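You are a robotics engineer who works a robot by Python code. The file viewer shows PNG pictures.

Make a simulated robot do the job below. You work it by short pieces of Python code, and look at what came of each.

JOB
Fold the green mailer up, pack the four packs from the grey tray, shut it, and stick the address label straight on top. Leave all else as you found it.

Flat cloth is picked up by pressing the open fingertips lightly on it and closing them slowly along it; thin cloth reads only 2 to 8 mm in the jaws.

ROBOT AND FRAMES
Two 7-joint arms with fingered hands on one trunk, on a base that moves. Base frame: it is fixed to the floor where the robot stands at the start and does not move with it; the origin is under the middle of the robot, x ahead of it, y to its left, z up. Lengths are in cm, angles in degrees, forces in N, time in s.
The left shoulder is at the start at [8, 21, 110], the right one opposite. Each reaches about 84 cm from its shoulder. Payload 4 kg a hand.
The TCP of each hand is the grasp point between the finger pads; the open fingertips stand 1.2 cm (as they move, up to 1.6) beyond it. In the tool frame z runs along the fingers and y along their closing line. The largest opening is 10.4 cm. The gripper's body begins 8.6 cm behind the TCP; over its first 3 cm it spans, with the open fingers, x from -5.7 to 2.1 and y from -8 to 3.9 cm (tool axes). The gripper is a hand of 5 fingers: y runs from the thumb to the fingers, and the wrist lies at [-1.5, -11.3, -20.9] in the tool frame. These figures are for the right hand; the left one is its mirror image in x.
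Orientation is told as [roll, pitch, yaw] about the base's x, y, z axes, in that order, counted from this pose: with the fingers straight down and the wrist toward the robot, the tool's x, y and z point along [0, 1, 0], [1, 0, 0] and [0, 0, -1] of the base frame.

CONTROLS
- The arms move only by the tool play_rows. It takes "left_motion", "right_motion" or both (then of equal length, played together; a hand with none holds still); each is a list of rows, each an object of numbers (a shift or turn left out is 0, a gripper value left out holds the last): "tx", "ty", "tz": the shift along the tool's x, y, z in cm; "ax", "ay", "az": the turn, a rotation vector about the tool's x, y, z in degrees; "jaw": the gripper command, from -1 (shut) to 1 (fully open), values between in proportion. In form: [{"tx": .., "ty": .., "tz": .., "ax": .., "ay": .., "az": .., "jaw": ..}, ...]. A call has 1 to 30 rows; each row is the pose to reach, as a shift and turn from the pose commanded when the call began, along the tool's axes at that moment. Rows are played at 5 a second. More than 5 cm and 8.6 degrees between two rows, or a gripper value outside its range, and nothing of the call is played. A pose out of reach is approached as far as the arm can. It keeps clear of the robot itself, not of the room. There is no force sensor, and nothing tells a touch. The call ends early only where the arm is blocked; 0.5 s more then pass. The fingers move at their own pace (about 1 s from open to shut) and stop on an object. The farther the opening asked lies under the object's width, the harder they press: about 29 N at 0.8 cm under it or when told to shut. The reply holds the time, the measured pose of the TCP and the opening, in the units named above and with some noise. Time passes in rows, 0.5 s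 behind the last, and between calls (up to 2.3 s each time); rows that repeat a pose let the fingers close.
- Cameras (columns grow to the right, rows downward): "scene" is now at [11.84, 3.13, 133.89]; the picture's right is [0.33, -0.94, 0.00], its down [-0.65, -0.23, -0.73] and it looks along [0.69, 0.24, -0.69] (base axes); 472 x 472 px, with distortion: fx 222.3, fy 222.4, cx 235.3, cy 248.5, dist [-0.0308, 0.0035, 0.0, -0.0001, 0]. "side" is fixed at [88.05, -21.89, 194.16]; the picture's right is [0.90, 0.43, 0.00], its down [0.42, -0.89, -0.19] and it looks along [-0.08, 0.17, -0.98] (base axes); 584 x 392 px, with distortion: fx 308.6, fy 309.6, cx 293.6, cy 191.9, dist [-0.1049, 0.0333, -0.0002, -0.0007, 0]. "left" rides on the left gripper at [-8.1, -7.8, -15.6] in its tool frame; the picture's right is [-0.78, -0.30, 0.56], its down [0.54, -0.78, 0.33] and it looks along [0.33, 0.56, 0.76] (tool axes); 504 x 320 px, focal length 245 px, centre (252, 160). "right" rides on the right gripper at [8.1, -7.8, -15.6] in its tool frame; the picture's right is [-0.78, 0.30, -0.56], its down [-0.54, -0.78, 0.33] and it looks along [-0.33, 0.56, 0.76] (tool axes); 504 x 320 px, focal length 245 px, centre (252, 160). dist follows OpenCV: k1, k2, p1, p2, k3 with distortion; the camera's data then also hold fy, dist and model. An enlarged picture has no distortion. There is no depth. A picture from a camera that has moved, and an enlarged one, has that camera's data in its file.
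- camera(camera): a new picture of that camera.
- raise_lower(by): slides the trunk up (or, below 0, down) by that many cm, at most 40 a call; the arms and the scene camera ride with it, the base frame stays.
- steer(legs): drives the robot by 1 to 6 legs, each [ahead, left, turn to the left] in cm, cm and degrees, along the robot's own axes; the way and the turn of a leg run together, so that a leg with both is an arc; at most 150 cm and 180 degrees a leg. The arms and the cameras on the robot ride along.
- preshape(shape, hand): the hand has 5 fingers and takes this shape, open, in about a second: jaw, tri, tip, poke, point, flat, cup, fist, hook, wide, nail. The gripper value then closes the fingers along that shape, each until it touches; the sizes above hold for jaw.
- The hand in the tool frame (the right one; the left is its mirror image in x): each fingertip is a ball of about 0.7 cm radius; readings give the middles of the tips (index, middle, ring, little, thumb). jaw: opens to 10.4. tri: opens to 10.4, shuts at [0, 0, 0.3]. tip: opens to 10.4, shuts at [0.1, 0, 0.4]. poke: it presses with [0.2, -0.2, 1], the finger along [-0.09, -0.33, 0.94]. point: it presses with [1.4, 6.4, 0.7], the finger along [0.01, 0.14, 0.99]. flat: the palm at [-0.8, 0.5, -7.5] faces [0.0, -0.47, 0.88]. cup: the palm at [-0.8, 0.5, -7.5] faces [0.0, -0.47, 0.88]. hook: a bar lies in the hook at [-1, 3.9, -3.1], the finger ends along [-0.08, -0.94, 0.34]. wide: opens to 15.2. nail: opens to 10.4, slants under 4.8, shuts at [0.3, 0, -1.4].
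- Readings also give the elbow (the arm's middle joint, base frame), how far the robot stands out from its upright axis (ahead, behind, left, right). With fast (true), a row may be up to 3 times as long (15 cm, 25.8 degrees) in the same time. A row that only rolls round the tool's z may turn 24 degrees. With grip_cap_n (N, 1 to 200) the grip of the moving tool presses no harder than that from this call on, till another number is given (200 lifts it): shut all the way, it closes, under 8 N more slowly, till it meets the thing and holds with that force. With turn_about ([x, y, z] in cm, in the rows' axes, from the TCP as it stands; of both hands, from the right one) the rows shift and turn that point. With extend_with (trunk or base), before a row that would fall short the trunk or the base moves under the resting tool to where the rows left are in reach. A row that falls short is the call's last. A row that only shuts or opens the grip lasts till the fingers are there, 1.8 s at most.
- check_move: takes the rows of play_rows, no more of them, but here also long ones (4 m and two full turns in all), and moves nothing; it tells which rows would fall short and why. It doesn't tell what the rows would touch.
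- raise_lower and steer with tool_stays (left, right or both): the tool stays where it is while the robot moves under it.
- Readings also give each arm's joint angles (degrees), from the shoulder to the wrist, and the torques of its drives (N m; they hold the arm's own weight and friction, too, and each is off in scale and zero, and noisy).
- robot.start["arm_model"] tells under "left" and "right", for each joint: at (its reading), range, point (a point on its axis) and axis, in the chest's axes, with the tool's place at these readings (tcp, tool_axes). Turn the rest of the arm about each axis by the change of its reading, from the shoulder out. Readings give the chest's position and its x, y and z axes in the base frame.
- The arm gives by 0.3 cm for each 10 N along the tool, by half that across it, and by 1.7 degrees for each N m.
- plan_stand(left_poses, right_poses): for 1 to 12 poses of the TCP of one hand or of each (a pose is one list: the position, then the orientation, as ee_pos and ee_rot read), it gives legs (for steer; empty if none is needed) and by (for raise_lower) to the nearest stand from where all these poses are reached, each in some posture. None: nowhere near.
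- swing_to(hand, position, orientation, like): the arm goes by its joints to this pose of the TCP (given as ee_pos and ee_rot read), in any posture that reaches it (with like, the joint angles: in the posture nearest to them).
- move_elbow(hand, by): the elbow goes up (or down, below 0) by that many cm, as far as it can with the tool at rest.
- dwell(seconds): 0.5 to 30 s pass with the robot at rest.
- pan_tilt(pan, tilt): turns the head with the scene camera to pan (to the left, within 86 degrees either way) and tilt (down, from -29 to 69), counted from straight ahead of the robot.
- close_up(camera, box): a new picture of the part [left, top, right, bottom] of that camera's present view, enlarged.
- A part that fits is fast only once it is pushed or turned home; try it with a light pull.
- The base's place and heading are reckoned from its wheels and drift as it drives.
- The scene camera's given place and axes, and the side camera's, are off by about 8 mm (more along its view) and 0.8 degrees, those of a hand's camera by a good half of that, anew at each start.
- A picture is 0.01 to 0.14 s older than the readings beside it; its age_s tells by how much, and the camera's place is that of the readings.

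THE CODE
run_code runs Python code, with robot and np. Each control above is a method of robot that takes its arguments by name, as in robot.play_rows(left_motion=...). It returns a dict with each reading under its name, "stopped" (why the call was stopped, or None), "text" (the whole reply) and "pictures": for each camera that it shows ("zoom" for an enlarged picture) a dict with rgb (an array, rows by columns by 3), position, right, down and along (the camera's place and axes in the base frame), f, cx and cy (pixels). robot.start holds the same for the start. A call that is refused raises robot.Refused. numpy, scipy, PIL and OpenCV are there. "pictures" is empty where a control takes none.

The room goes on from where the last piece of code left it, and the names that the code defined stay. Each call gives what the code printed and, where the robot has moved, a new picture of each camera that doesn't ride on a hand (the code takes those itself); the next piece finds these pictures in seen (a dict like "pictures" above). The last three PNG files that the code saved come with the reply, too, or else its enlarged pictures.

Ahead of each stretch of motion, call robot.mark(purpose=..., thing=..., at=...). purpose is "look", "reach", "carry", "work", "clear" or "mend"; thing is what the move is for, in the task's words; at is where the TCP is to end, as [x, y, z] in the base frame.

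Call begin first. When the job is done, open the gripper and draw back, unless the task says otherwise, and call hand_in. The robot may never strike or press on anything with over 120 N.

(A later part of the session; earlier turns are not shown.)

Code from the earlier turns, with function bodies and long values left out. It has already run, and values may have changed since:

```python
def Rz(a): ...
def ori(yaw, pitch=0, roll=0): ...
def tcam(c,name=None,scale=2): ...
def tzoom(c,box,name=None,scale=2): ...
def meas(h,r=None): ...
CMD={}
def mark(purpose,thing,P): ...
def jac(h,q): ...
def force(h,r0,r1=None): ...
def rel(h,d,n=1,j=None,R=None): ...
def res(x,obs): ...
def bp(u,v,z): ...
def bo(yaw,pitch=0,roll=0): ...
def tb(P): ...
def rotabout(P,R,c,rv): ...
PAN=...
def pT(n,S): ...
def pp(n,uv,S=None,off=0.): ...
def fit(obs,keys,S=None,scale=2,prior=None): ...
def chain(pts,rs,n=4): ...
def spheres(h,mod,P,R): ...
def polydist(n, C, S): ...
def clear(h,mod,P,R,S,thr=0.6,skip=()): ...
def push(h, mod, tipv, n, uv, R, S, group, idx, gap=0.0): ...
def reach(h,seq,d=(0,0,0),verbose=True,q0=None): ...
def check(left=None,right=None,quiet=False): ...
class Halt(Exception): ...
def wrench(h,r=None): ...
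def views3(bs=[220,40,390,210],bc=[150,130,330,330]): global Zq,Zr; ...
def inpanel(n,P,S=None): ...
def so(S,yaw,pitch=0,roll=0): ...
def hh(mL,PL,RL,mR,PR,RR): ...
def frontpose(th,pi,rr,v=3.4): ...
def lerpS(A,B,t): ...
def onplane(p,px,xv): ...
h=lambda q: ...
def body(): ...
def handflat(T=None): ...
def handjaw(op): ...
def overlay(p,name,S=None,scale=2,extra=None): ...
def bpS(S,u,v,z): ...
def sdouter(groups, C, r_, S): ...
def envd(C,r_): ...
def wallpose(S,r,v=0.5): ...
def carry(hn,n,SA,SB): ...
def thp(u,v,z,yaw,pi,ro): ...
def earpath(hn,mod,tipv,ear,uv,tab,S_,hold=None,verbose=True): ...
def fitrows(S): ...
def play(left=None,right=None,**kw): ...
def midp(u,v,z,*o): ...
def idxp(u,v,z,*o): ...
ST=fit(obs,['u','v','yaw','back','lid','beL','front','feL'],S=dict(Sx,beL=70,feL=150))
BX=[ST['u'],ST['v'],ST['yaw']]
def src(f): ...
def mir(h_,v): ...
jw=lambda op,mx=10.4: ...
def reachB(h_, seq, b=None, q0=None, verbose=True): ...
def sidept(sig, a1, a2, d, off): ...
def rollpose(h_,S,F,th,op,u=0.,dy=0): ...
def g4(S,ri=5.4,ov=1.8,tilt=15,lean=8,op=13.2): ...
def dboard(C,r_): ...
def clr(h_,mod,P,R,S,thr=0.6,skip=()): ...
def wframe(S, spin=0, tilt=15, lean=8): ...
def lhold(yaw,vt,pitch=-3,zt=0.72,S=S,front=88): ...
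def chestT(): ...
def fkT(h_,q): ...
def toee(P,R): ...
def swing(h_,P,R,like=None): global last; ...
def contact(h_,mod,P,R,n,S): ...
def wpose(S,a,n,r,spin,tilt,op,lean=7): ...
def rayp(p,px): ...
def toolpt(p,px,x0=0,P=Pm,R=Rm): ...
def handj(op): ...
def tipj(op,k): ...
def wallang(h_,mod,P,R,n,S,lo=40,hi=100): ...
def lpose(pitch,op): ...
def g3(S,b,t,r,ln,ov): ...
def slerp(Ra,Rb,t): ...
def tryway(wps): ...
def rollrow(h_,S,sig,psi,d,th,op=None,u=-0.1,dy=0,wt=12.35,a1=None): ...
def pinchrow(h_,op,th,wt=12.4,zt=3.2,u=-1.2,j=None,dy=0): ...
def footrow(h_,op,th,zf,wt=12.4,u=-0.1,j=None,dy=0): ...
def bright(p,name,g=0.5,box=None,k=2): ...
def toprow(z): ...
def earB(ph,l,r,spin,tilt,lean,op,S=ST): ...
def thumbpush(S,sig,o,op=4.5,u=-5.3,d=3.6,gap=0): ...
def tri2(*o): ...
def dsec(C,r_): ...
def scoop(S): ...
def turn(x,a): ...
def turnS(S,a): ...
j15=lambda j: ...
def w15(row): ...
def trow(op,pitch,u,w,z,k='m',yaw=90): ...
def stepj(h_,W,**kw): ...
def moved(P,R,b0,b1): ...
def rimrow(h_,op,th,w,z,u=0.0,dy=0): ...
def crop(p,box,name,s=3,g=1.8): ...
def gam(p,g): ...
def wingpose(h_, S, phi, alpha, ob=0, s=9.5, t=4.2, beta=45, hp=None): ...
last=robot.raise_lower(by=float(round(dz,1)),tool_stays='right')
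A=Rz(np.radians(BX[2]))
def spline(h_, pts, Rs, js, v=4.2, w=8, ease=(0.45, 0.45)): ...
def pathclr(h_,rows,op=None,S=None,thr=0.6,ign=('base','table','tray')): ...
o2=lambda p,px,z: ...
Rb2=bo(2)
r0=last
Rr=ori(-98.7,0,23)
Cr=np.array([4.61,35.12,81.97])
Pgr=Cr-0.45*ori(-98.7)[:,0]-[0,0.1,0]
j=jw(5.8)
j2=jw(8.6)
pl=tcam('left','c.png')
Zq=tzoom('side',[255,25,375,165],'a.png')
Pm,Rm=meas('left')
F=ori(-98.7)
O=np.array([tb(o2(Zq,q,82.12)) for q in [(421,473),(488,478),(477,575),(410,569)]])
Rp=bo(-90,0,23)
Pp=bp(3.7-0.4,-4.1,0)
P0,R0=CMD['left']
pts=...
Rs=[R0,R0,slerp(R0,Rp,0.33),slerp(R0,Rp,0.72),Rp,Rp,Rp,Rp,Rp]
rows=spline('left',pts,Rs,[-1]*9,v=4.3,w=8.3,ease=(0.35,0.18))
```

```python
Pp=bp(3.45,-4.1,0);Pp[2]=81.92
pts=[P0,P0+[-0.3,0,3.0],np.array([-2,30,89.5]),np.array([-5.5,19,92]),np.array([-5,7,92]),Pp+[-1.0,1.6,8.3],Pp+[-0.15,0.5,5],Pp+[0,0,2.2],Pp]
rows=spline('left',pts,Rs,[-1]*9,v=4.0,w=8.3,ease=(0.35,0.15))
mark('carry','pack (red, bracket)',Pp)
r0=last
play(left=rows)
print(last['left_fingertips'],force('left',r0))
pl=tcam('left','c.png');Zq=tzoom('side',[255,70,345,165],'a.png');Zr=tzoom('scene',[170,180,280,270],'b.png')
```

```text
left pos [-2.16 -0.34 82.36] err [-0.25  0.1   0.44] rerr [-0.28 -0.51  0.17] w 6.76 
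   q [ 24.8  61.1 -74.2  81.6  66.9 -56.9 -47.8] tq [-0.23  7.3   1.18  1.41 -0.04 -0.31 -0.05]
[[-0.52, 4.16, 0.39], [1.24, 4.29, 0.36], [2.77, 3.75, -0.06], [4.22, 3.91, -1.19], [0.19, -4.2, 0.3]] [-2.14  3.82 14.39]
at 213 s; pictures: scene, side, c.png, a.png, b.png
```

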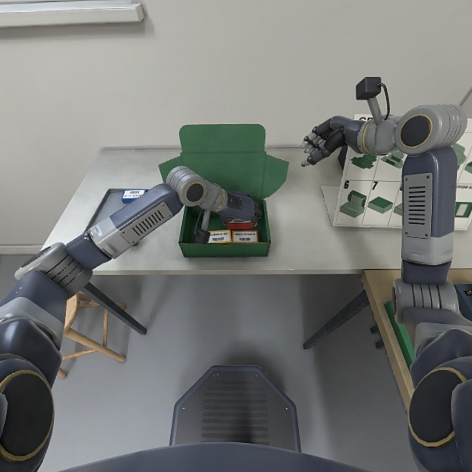

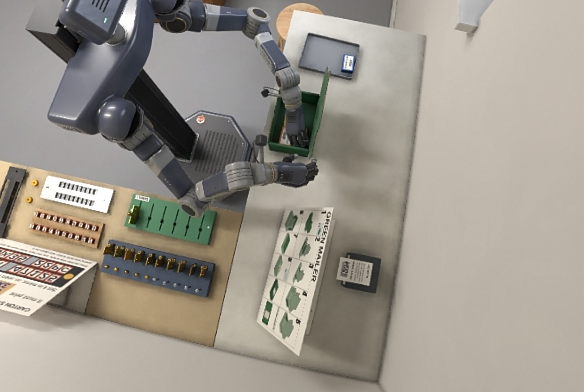

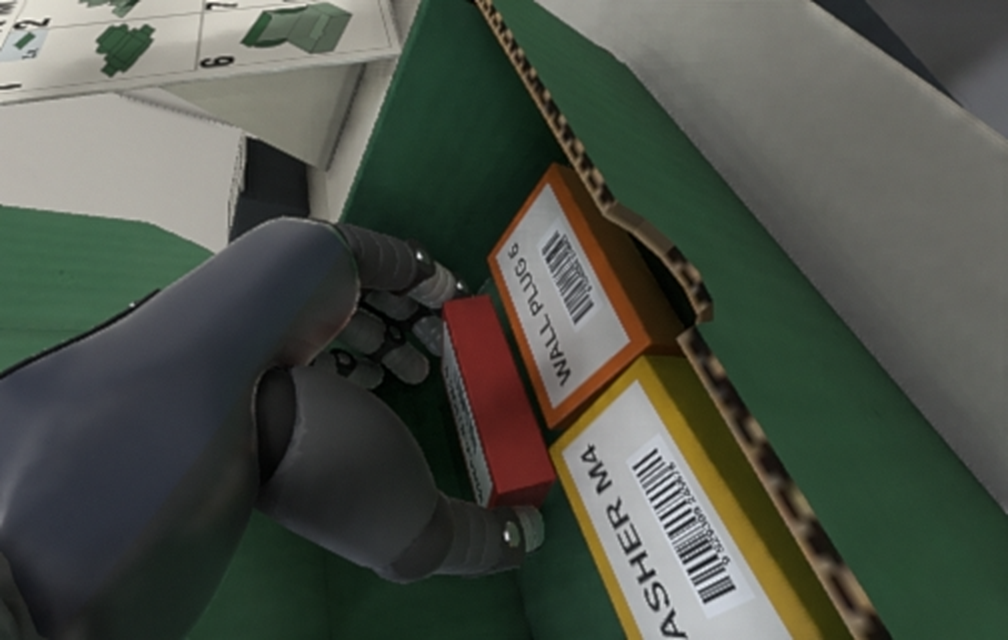

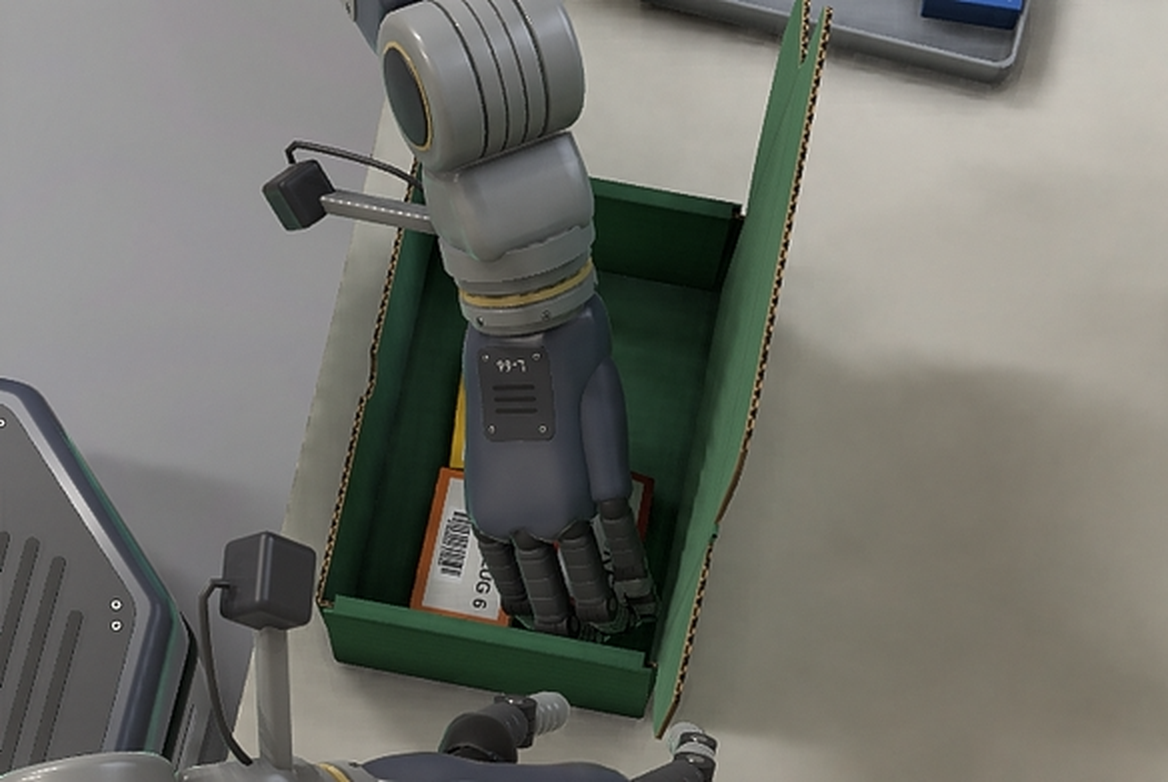

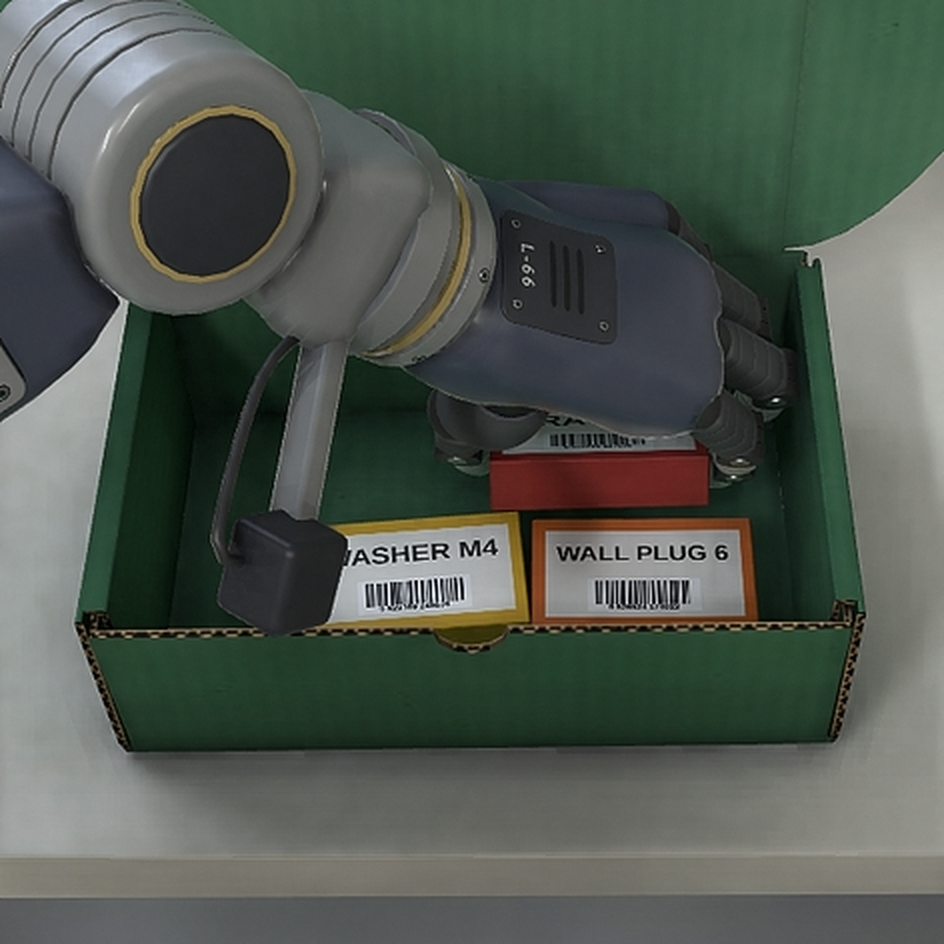

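```python
obs=[(Zr,(84,631),'front',(-14.45,11.2)),(Zr,(858,623),'front',(-14.45,-11.2)),(Zr,(836,741),'base',(-7.4,-11.45)),(Zr,(128,750),'base',(-7.4,11.45)),(Zq,(319,606),'front',(-14.45,-11.2)),(Zq,(335,659),'base',(-7.4,-11.45)),(Zq,(642,716),'base',(7.35,-11.45)),(Zq,(807,0),'wingL',(25.8,16.5))][:7]
S1=fit(obs,['u','v','yaw','front'],ST);ST.update(S1);BX[:]=[ST['u'],ST['v'],ST['yaw']];A=Rz(np.radians(BX[2]))
for a,b in [((492,510),(555,477)),((708,506),(490,296)),((490,452),(492,506)),((707,450),(442,302)),((519,512),(548,453)),((533,519),(552,429)),((749,517),(487,260))]:
    X,e=tri2((Zr,a),(pl,b));print(tb(X).round(2),e)
Pm,Rm=meas('left')
for t in last['left_fingertips']: print(tb(Pm+Rm@t).round(2))
```

```text
{'u': -5.49, 'v': 3.11, 'yaw': 0.93, 'front': 86.92} res [ 8.2  1.5 -5.8 -1.2 -3.5 -0.7  2.8  0.4 -1.3 -3.9  1.7  0.5 -3.2 -0.1]
[ 1.14 -0.31  1.64] [0.04, 0.04]
[ 0.87 -7.75  1.93] [0.03, 0.03]
[ 2.39 -0.19  3.36] [0.17, 0.17]
[ 1.58 -7.68  3.86] [0.13, 0.13]
[ 1.28 -1.22  1.41] [0.07, 0.07]
[ 0.76 -1.76  1.47] [0.05, 0.05]
[ 0.24 -9.11  2.01] [0.07, 0.07]
[ 3.01 -7.67  1.52]
[ 4.61 -7.77  2.25]
[ 5.84 -7.21  3.24]
[ 6.72 -7.35  4.85]
[3.5  0.7  1.84]
at 213 s; pictures: none, as the robot has not moved
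```

```python
ex=[(Pm+Rm@t,0.72) for t in last['left_fingertips']]
C_,r_=spheres('left',handj(7.0),Pm,Rm)
Z8=tzoom('left',[150,110,330,300])
overlay(Zr,'a.png',ST,extra=ex+[(c,r) for c,r in zip(C_[[30,34,43,47,56,60,83,88]],r_[[30,34,43,47,56,60,83,88]])]);overlay(gam(Z8,0.7),'b.png',ST,extra=ex)
Pr,Rr_=meas('right');exr=[(Pr+Rr_@t,0.72) for t in last['right_fingertips']]
Z9=tzoom('scene',[270,110,350,190]);overlay(Z9,'c.png',ST,extra=exr)
```

```text
at 213 s; pictures: a.png, b.png, c.png
```

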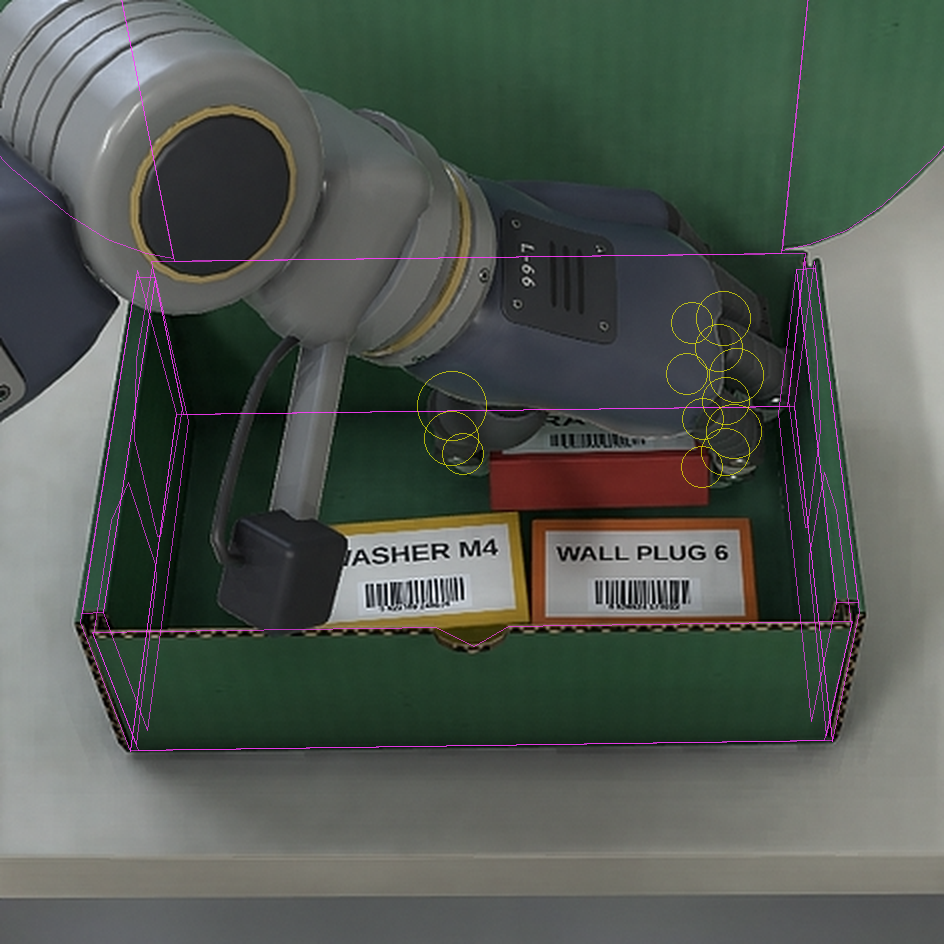

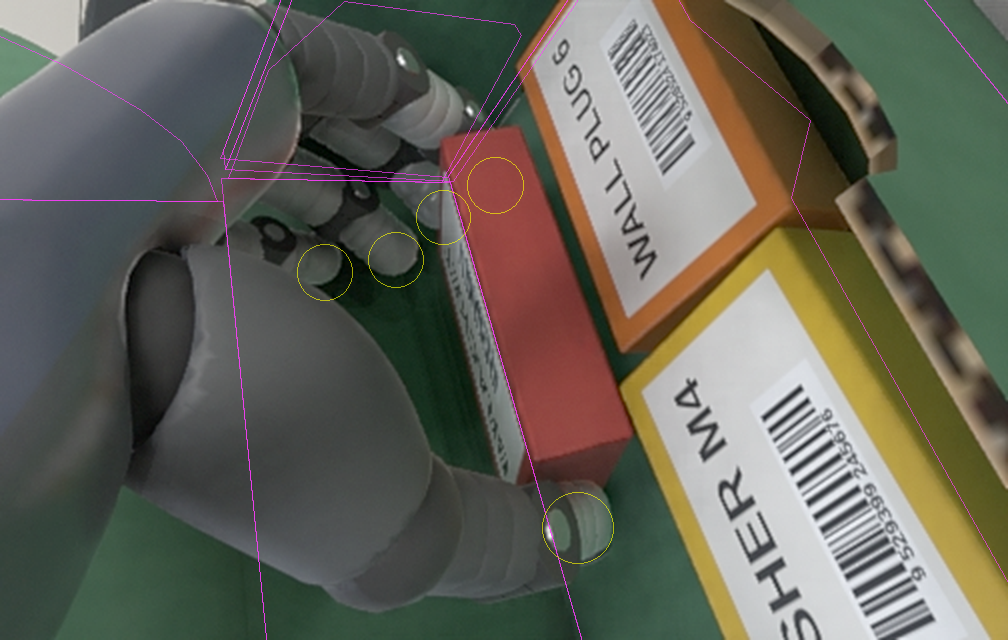

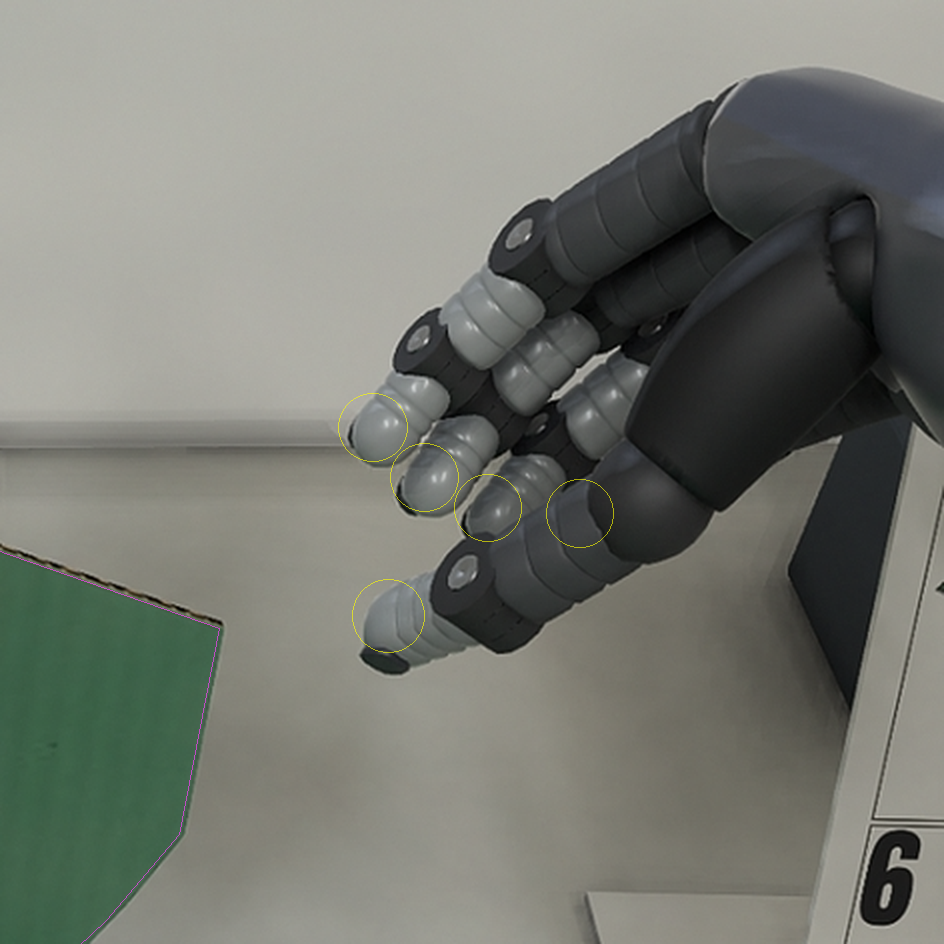

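```python
P0,R0=CMD['left'];R1=bo(-90,0,31)
P1=P0+A@[0.6,0.05,0];
W=[(P0+[0,0,0.7],R0,-1),(P1+[0,0,0.7],R1,-1,2),(P1+[0,0,0.3],R1,-1),(P1+[0,0,0.0],R1,-1)]
mark('mend','pack (red, bracket)',P1)
play(left=stepj('left',W))
print(last['left_fingertips'],force('left',r0))
pl=tcam('left','c.png');Zr=tzoom('scene',[170,180,280,270],'b.png')
```

```text
left pos [-1.53 -0.24 81.78] err [-0.22  0.14 -0.14] rerr [ 0.3  -0.2  -0.13] w 6.92 
   q [ 27.1  58.4 -76.6  85.5  59.  -52.2 -48.2] tq [ 0.7  10.18  4.84  2.85 -0.23  0.72 -0.01]
[[-0.52, 4.16, 0.39], [1.1, 4.32, 0.41], [2.59, 3.67, 0.01], [4.22, 3.91, -1.19], [-0.03, -4.15, 0.3]] [-2.19  2.03  4.86]
at 214 s; pictures: scene, side, c.png, b.png
```

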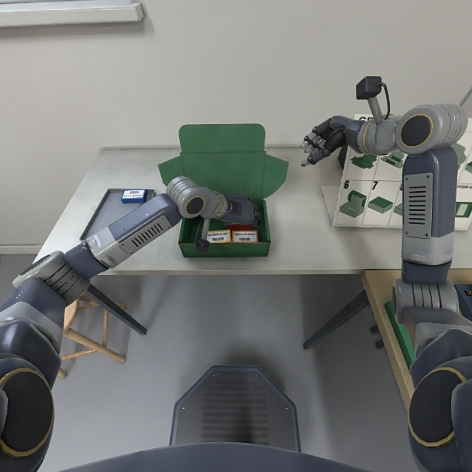

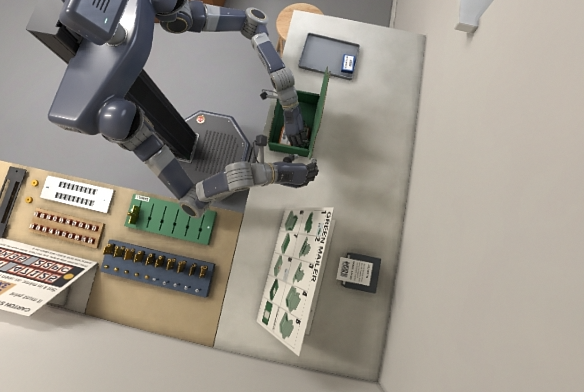

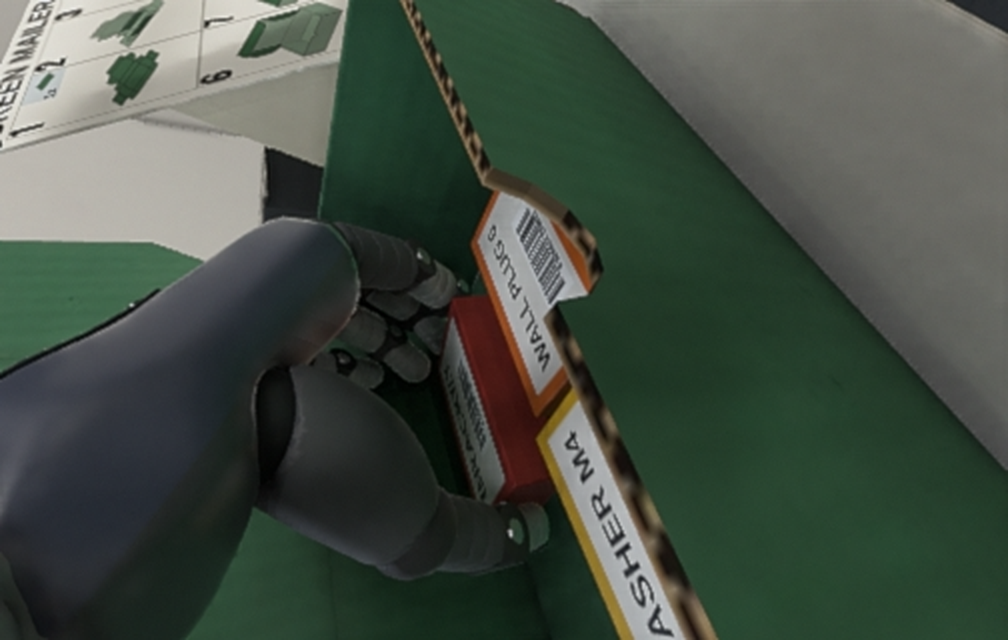

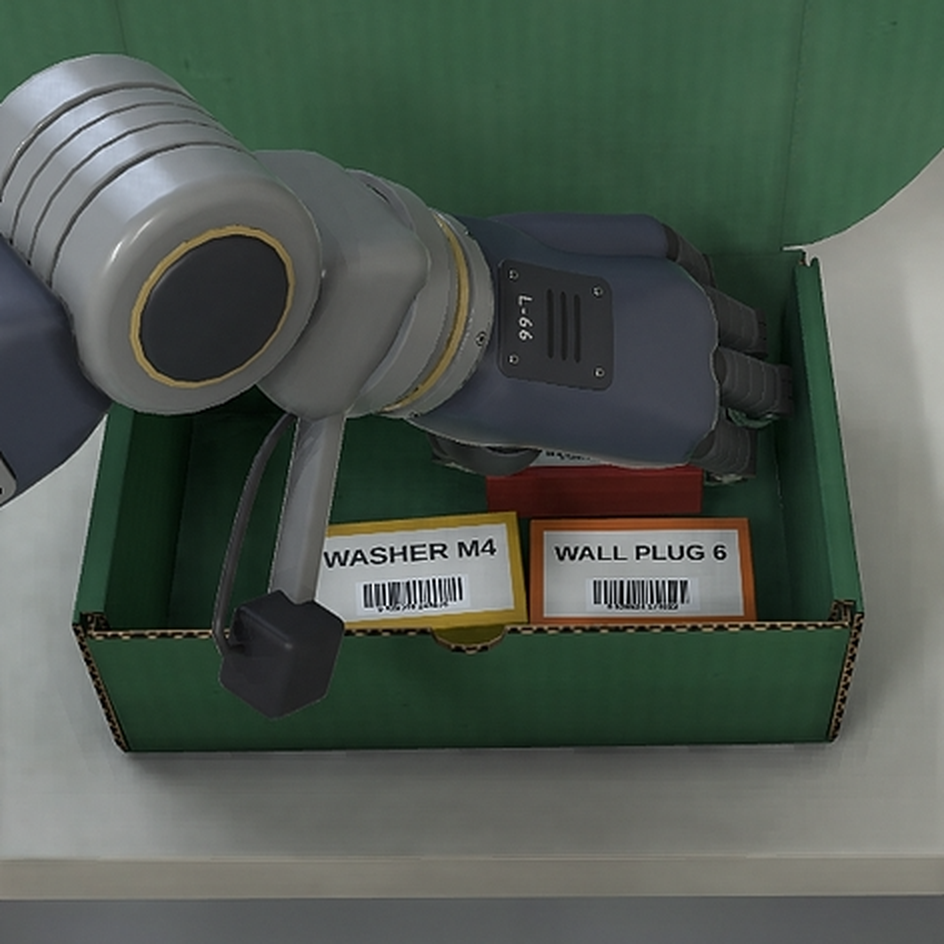

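```python
P0,R0=CMD['left'];Rbl=ori(-88.3,0,27);Cb=np.array([10.98,34.65,81.92]);Pgb=Cb+[-0.45,0.3,0]
j=jw(8.2);j2=jw(8.7)
P1=P0+[-0.1,0.5,0.1]
pts=[P1,P1+[-1.2,0.8,7.0],np.array([-5,10,91.6]),np.array([-4,22,91.6]),np.array([2,31.5,89.5]),Pgb+[-2.0,0,4.8],Pgb+[-0.3,0,2.2],Pgb]
Rs=[R0,R0,slerp(R0,Rbl,0.3),slerp(R0,Rbl,0.62),Rbl,Rbl,Rbl,Rbl]
rows=[(P1,R0,j),(P1,R0,j)]+spline('left',pts,Rs,[j,j,j,j2,j2,j2,j2,j2],v=4.5,w=8.3,ease=(0.35,0.2));print(len(rows))
pathclr('left',rows,thr=1.0)
print(check(left=rows))
Q,E=reachB('left',rows)
```

```text
16
   left [-1.4  0.1 82. ] {'back': (0.22, 77), 'lid': (0.91, 75)}
   left [-1.4  0.1 82. ] {'back': (0.22, 77), 'lid': (0.91, 75)}
   left [-1.6  0.2 84. ] {'back': (0.66, 77), 'lid': (0.62, 77)}
True
left err [0. 0. 0. 0. 0. 0. 0. 0. 0. 0. 0. 0. 0. 0. 0. 0.] q0 [ 28.  58. -75.  85.  60. -53. -50.] qN [  33.   71.  -40.   23.   81.  -79. -120.]
at 214 s; pictures: scene, side
```

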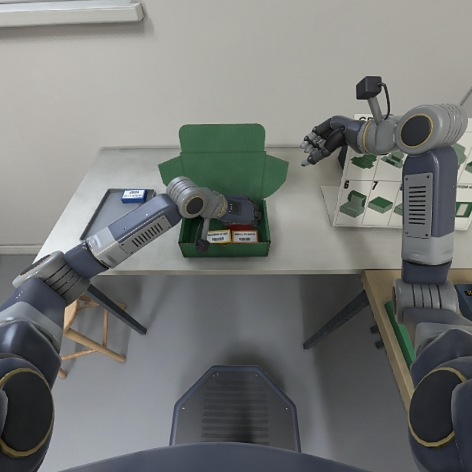

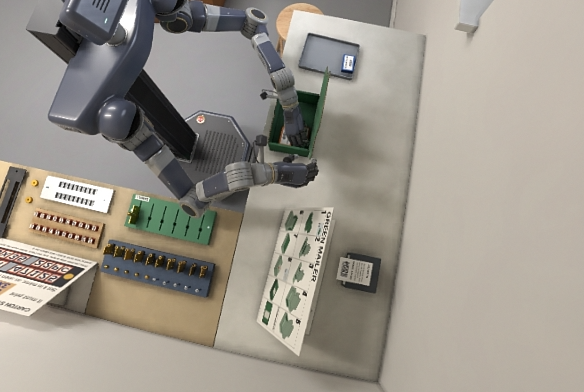

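```python
P1=P0+[-0.05,0.25,0.1];j=jw(8.3)
pts=[P1,P1+[-0.3,0.0,2.2],P1+[-1.2,0.8,7.0],np.array([-5,10,91.6]),np.array([-4.5,23,91.6]),np.array([2,32,89.5]),Pgb+[-2.0,0,4.8],Pgb+[-0.3,0,2.2],Pgb]
Rs=[R0,R0,R0,slerp(R0,Rbl,0.3),slerp(R0,Rbl,0.62),Rbl,Rbl,Rbl,Rbl]
rows=[(P1,R0,j),(P1,R0,j)]+spline('left',pts,Rs,[j,j,j,j,j2,j2,j2,j2,j2],v=4.5,w=8.3,ease=(0.3,0.2))
pathclr('left',rows[3:],thr=1.8)
mark('reach','pack (blue, screw)',Pgb)
play(left=rows+[(Pgb,Rbl,-1)]*2)
print(last['left_fingertips'])
pl=tcam('left','c.png');Zq=tzoom('side',[255,25,375,165],'a.png');Zr=tzoom('scene',[170,180,280,270],'b.png')
```

```text
left [-2.3  0.3 88. ] {'lid': (1.59, 77)}
left pos [10.42 35.17 81.89] err [-0.11  0.22 -0.03] rerr [0.3  0.01 0.1 ] w 7.58 
   q [  35.9   73.5  -57.2   24.9   97.2  -75.6 -119. ] tq [ 0.17 16.19  3.12  3.53  0.91  0.1  -0.08]
[[-0.61, 4.39, 0.46], [1.1, 4.39, 0.39], [2.64, 4.07, 0.02], [4.26, 4.19, -1.17], [-0.1, -4.26, 0.43]]
at 220 s; pictures: scene, side, c.png, a.png, b.png
```

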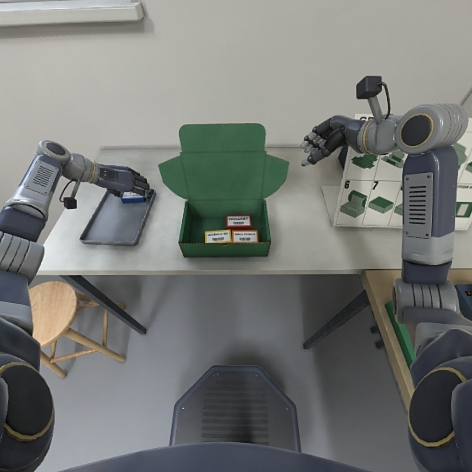

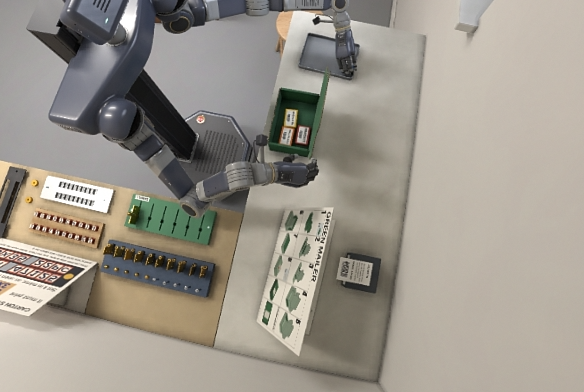

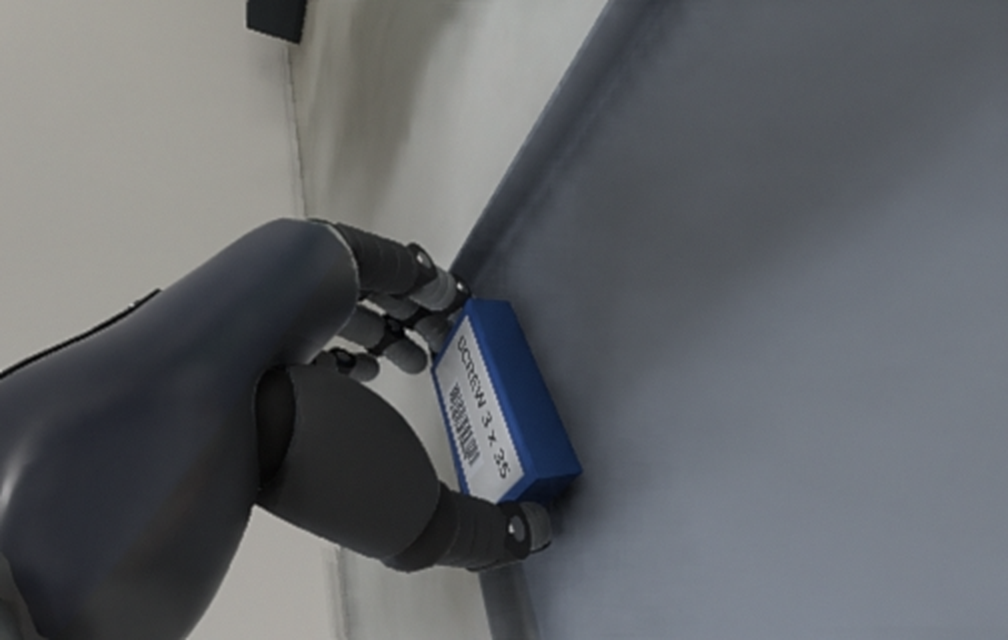

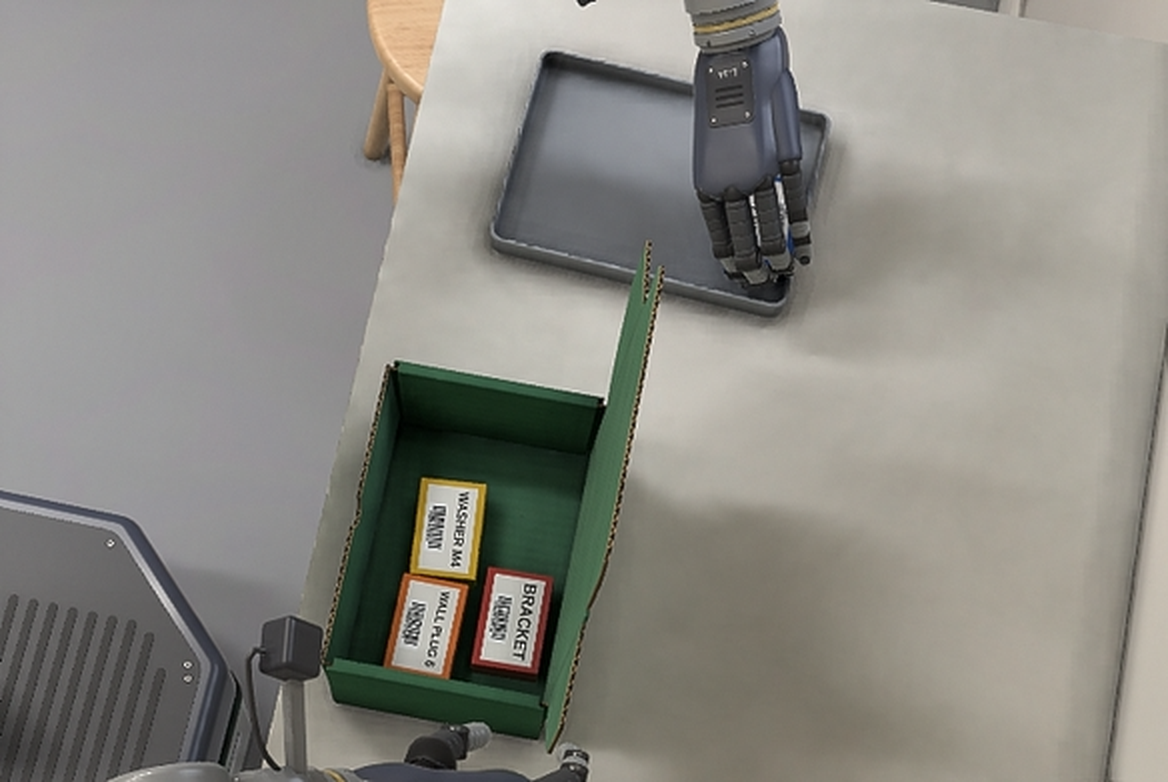

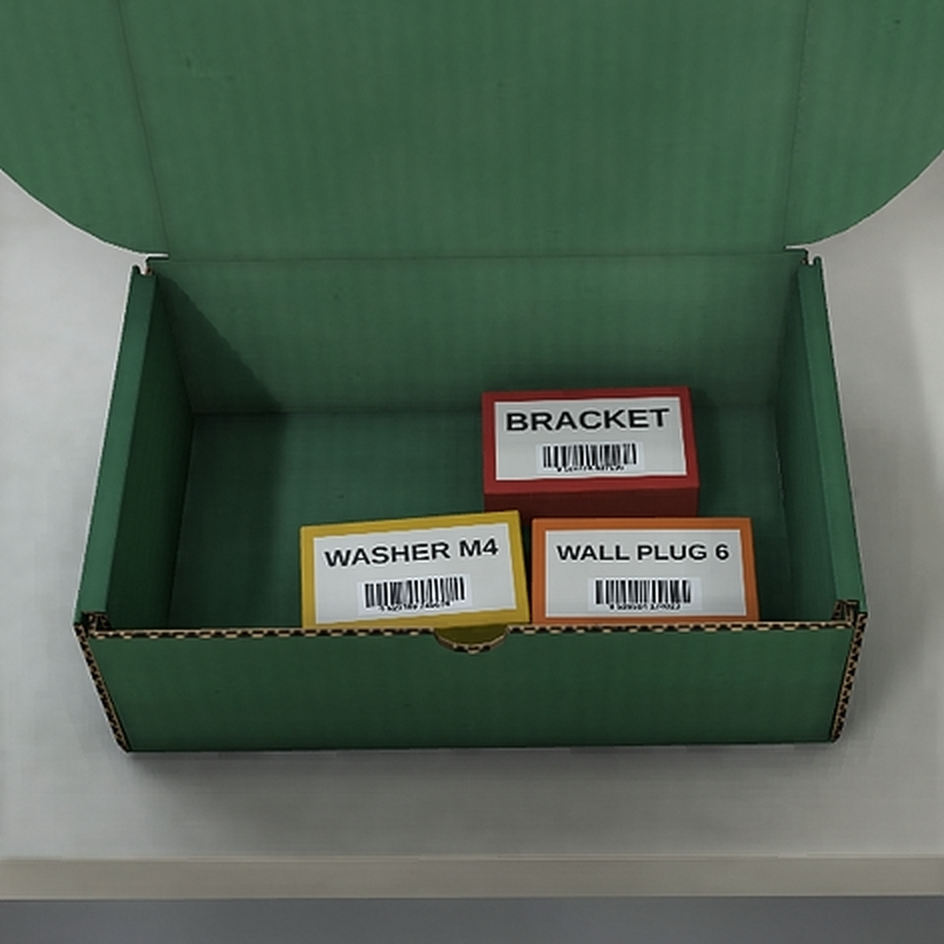

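```python
O=np.array([tb(o2(Zr,q,82.12)) for q in [(482,392),(483,481),(519,512),(301,527)]]);print(O.round(2))
O=np.array([tb(o2(Zq,q,82.12)) for q in [(488,567),(554,577)]]);print(O.round(2))
Pm,Rm=meas('left');F=ori(-88.3)
for q,z in [((469,299),82.25),((528,474),82.25),((431,372),82.25)]: print((F.T@(o2(pl,q,z)-Pm)).round(2))
Rp=bo(-90,-2,27);Pp=bp(3.75,5.7,0);Pp[2]=81.97
P0,R0=CMD['left']
pts=[P0,P0+[-0.6,0,3.0],np.array([2,33,89.0]),np.array([-4.5,25,91.5]),np.array([-5,14,92]),Pp+[-1.1,0.2,8.5],Pp+[-0.1,0.0,5],Pp+[0,0,2.2],Pp]
Rs=[R0,R0,slerp(R0,Rp,0.33),slerp(R0,Rp,0.72),Rp,Rp,Rp,Rp,Rp]
rows=spline('left',pts,Rs,[-1]*9,v=4.0,w=8.3,ease=(0.35,0.15));print(len(rows))
pathclr('left',rows,7.3,thr=1.2)
print(check(left=rows))
```

```text
[[ 6.42  0.07  1.82]
 [ 2.24 -0.    1.82]
 [ 0.83 -1.24  1.82]
 [ 0.31  6.17  1.82]]
[[ 1.65 -0.03  1.82]
 [ 6.46  0.13  1.82]]
[-1.91  4.24 -0.36]
[-1.77 -3.01 -0.36]
[ 2.85  3.93 -0.36]
14
   left [-1.9  8.9 86.4] {'back': (1.01, 64), 'lid': (0.63, 77), 'beL': (0.11, 91), 'sideL': (0.46, 90), 'rimL': (-0.18, 90), 'inL': (-0.18, 91)}
   left [-1.8  8.9 82.6] {'back': (0.24, 77), 'lid': (0.8, 75), 'beL': (-0.01, 88), 'sideL': (0.31, 88), 'rimL': (-0.07, 84), 'inL': (-0.29, 88)}
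   left [-1.8  8.9 82. ] {'back': (0.18, 77), 'lid': (1.02, 74), 'beL': (-0.01, 88), 'sideL': (0.3, 88), 'rimL': (-0.03, 83), 'inL': (-0.29, 88)}
True
at 220 s; pictures: scene, side
```

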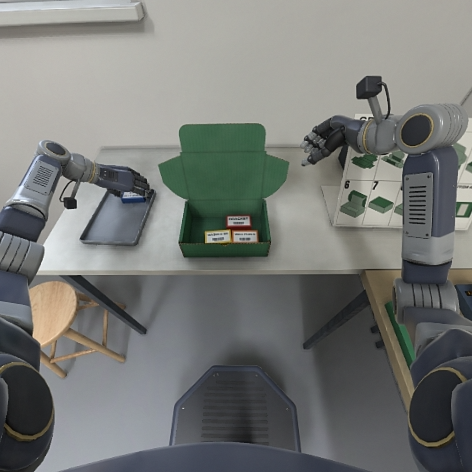

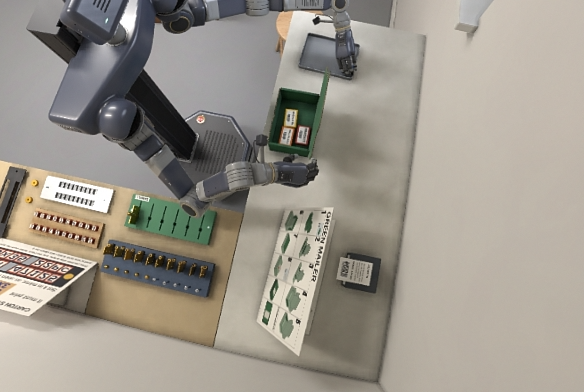

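```python
pts=[P0,P0+[-0.6,0,3.0],np.array([2,33,89.0]),np.array([-4.5,25,91.5]),np.array([-5,14,92]),Pp+[-1.1,-0.8,8.3],Pp+[-0.3,-0.9,4.6],Pp+[0,-0.05,2.5],Pp+[0,0,1.3],Pp]
Rs=[R0,R0,slerp(R0,Rp,0.33),slerp(R0,Rp,0.72),Rp,Rp,Rp,Rp,Rp,Rp]
rows=spline('left',pts[:7],Rs[:7],[-1]*7,v=4.0,w=8.3,ease=(0.35,0.5))+[(p_,Rp,-1) for p_ in pts[7:]]
rows.insert(-1,(Pp+[0,0,0.5],Rp,-1))
pathclr('left',rows,7.3,thr=0.8)
mark('carry','pack (blue, screw)',Pp)
r0=last
play(left=rows)
print(last['left_fingertips'],force('left',r0))
pl=tcam('left','c.png');Zq=tzoom('side',[255,70,345,165],'a.png');Zr=tzoom('scene',[160,180,280,270],'b.png')
```

```text
left [-2.1  8.  86.6] {'rimL': (0.72, 91), 'inL': (0.72, 91)}
   left [-1.8  8.8 84.5] {'back': (0.48, 77), 'lid': (0.4, 77), 'beL': (0.04, 88), 'sideL': (0.4, 88), 'rimL': (-0.16, 87), 'inL': (-0.24, 88)}
   left [-1.8  8.9 83.3] {'back': (0.3, 77), 'lid': (0.52, 77), 'beL': (-0.01, 88), 'sideL': (0.32, 88), 'rimL': (-0.13, 85), 'inL': (-0.29, 88)}
   left [-1.8  8.9 82.5] {'back': (0.23, 77), 'beL': (-0.01, 88), 'sideL': (0.31, 88), 'rimL': (-0.04, 83), 'inL': (-0.29, 88)}
   left [-1.8  8.9 82. ] {'back': (0.18, 77), 'beL': (-0.01, 88), 'sideL': (0.3, 88), 'rimL': (-0.03, 83), 'inL': (-0.29, 88)}
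left pos [-1.83  8.93 81.99] err [-0.    0.06  0.02] rerr [-0.1  -0.1  -0.03] w 7.12 
   q [ 40.1  58.8 -75.6  87.7  70.1 -59.7 -60.3] tq [ 0.1   9.26  4.17  2.74  0.2   0.46 -0.05]
[[-0.58, 4.3, 0.45], [1.15, 4.2, 0.47], [2.72, 3.74, 0.04], [4.2, 3.93, -1.13], [0.06, -4.18, 0.34]] [-3.49  4.22  8.13]
at 223 s; pictures: scene, side, c.png, a.png, b.png
```

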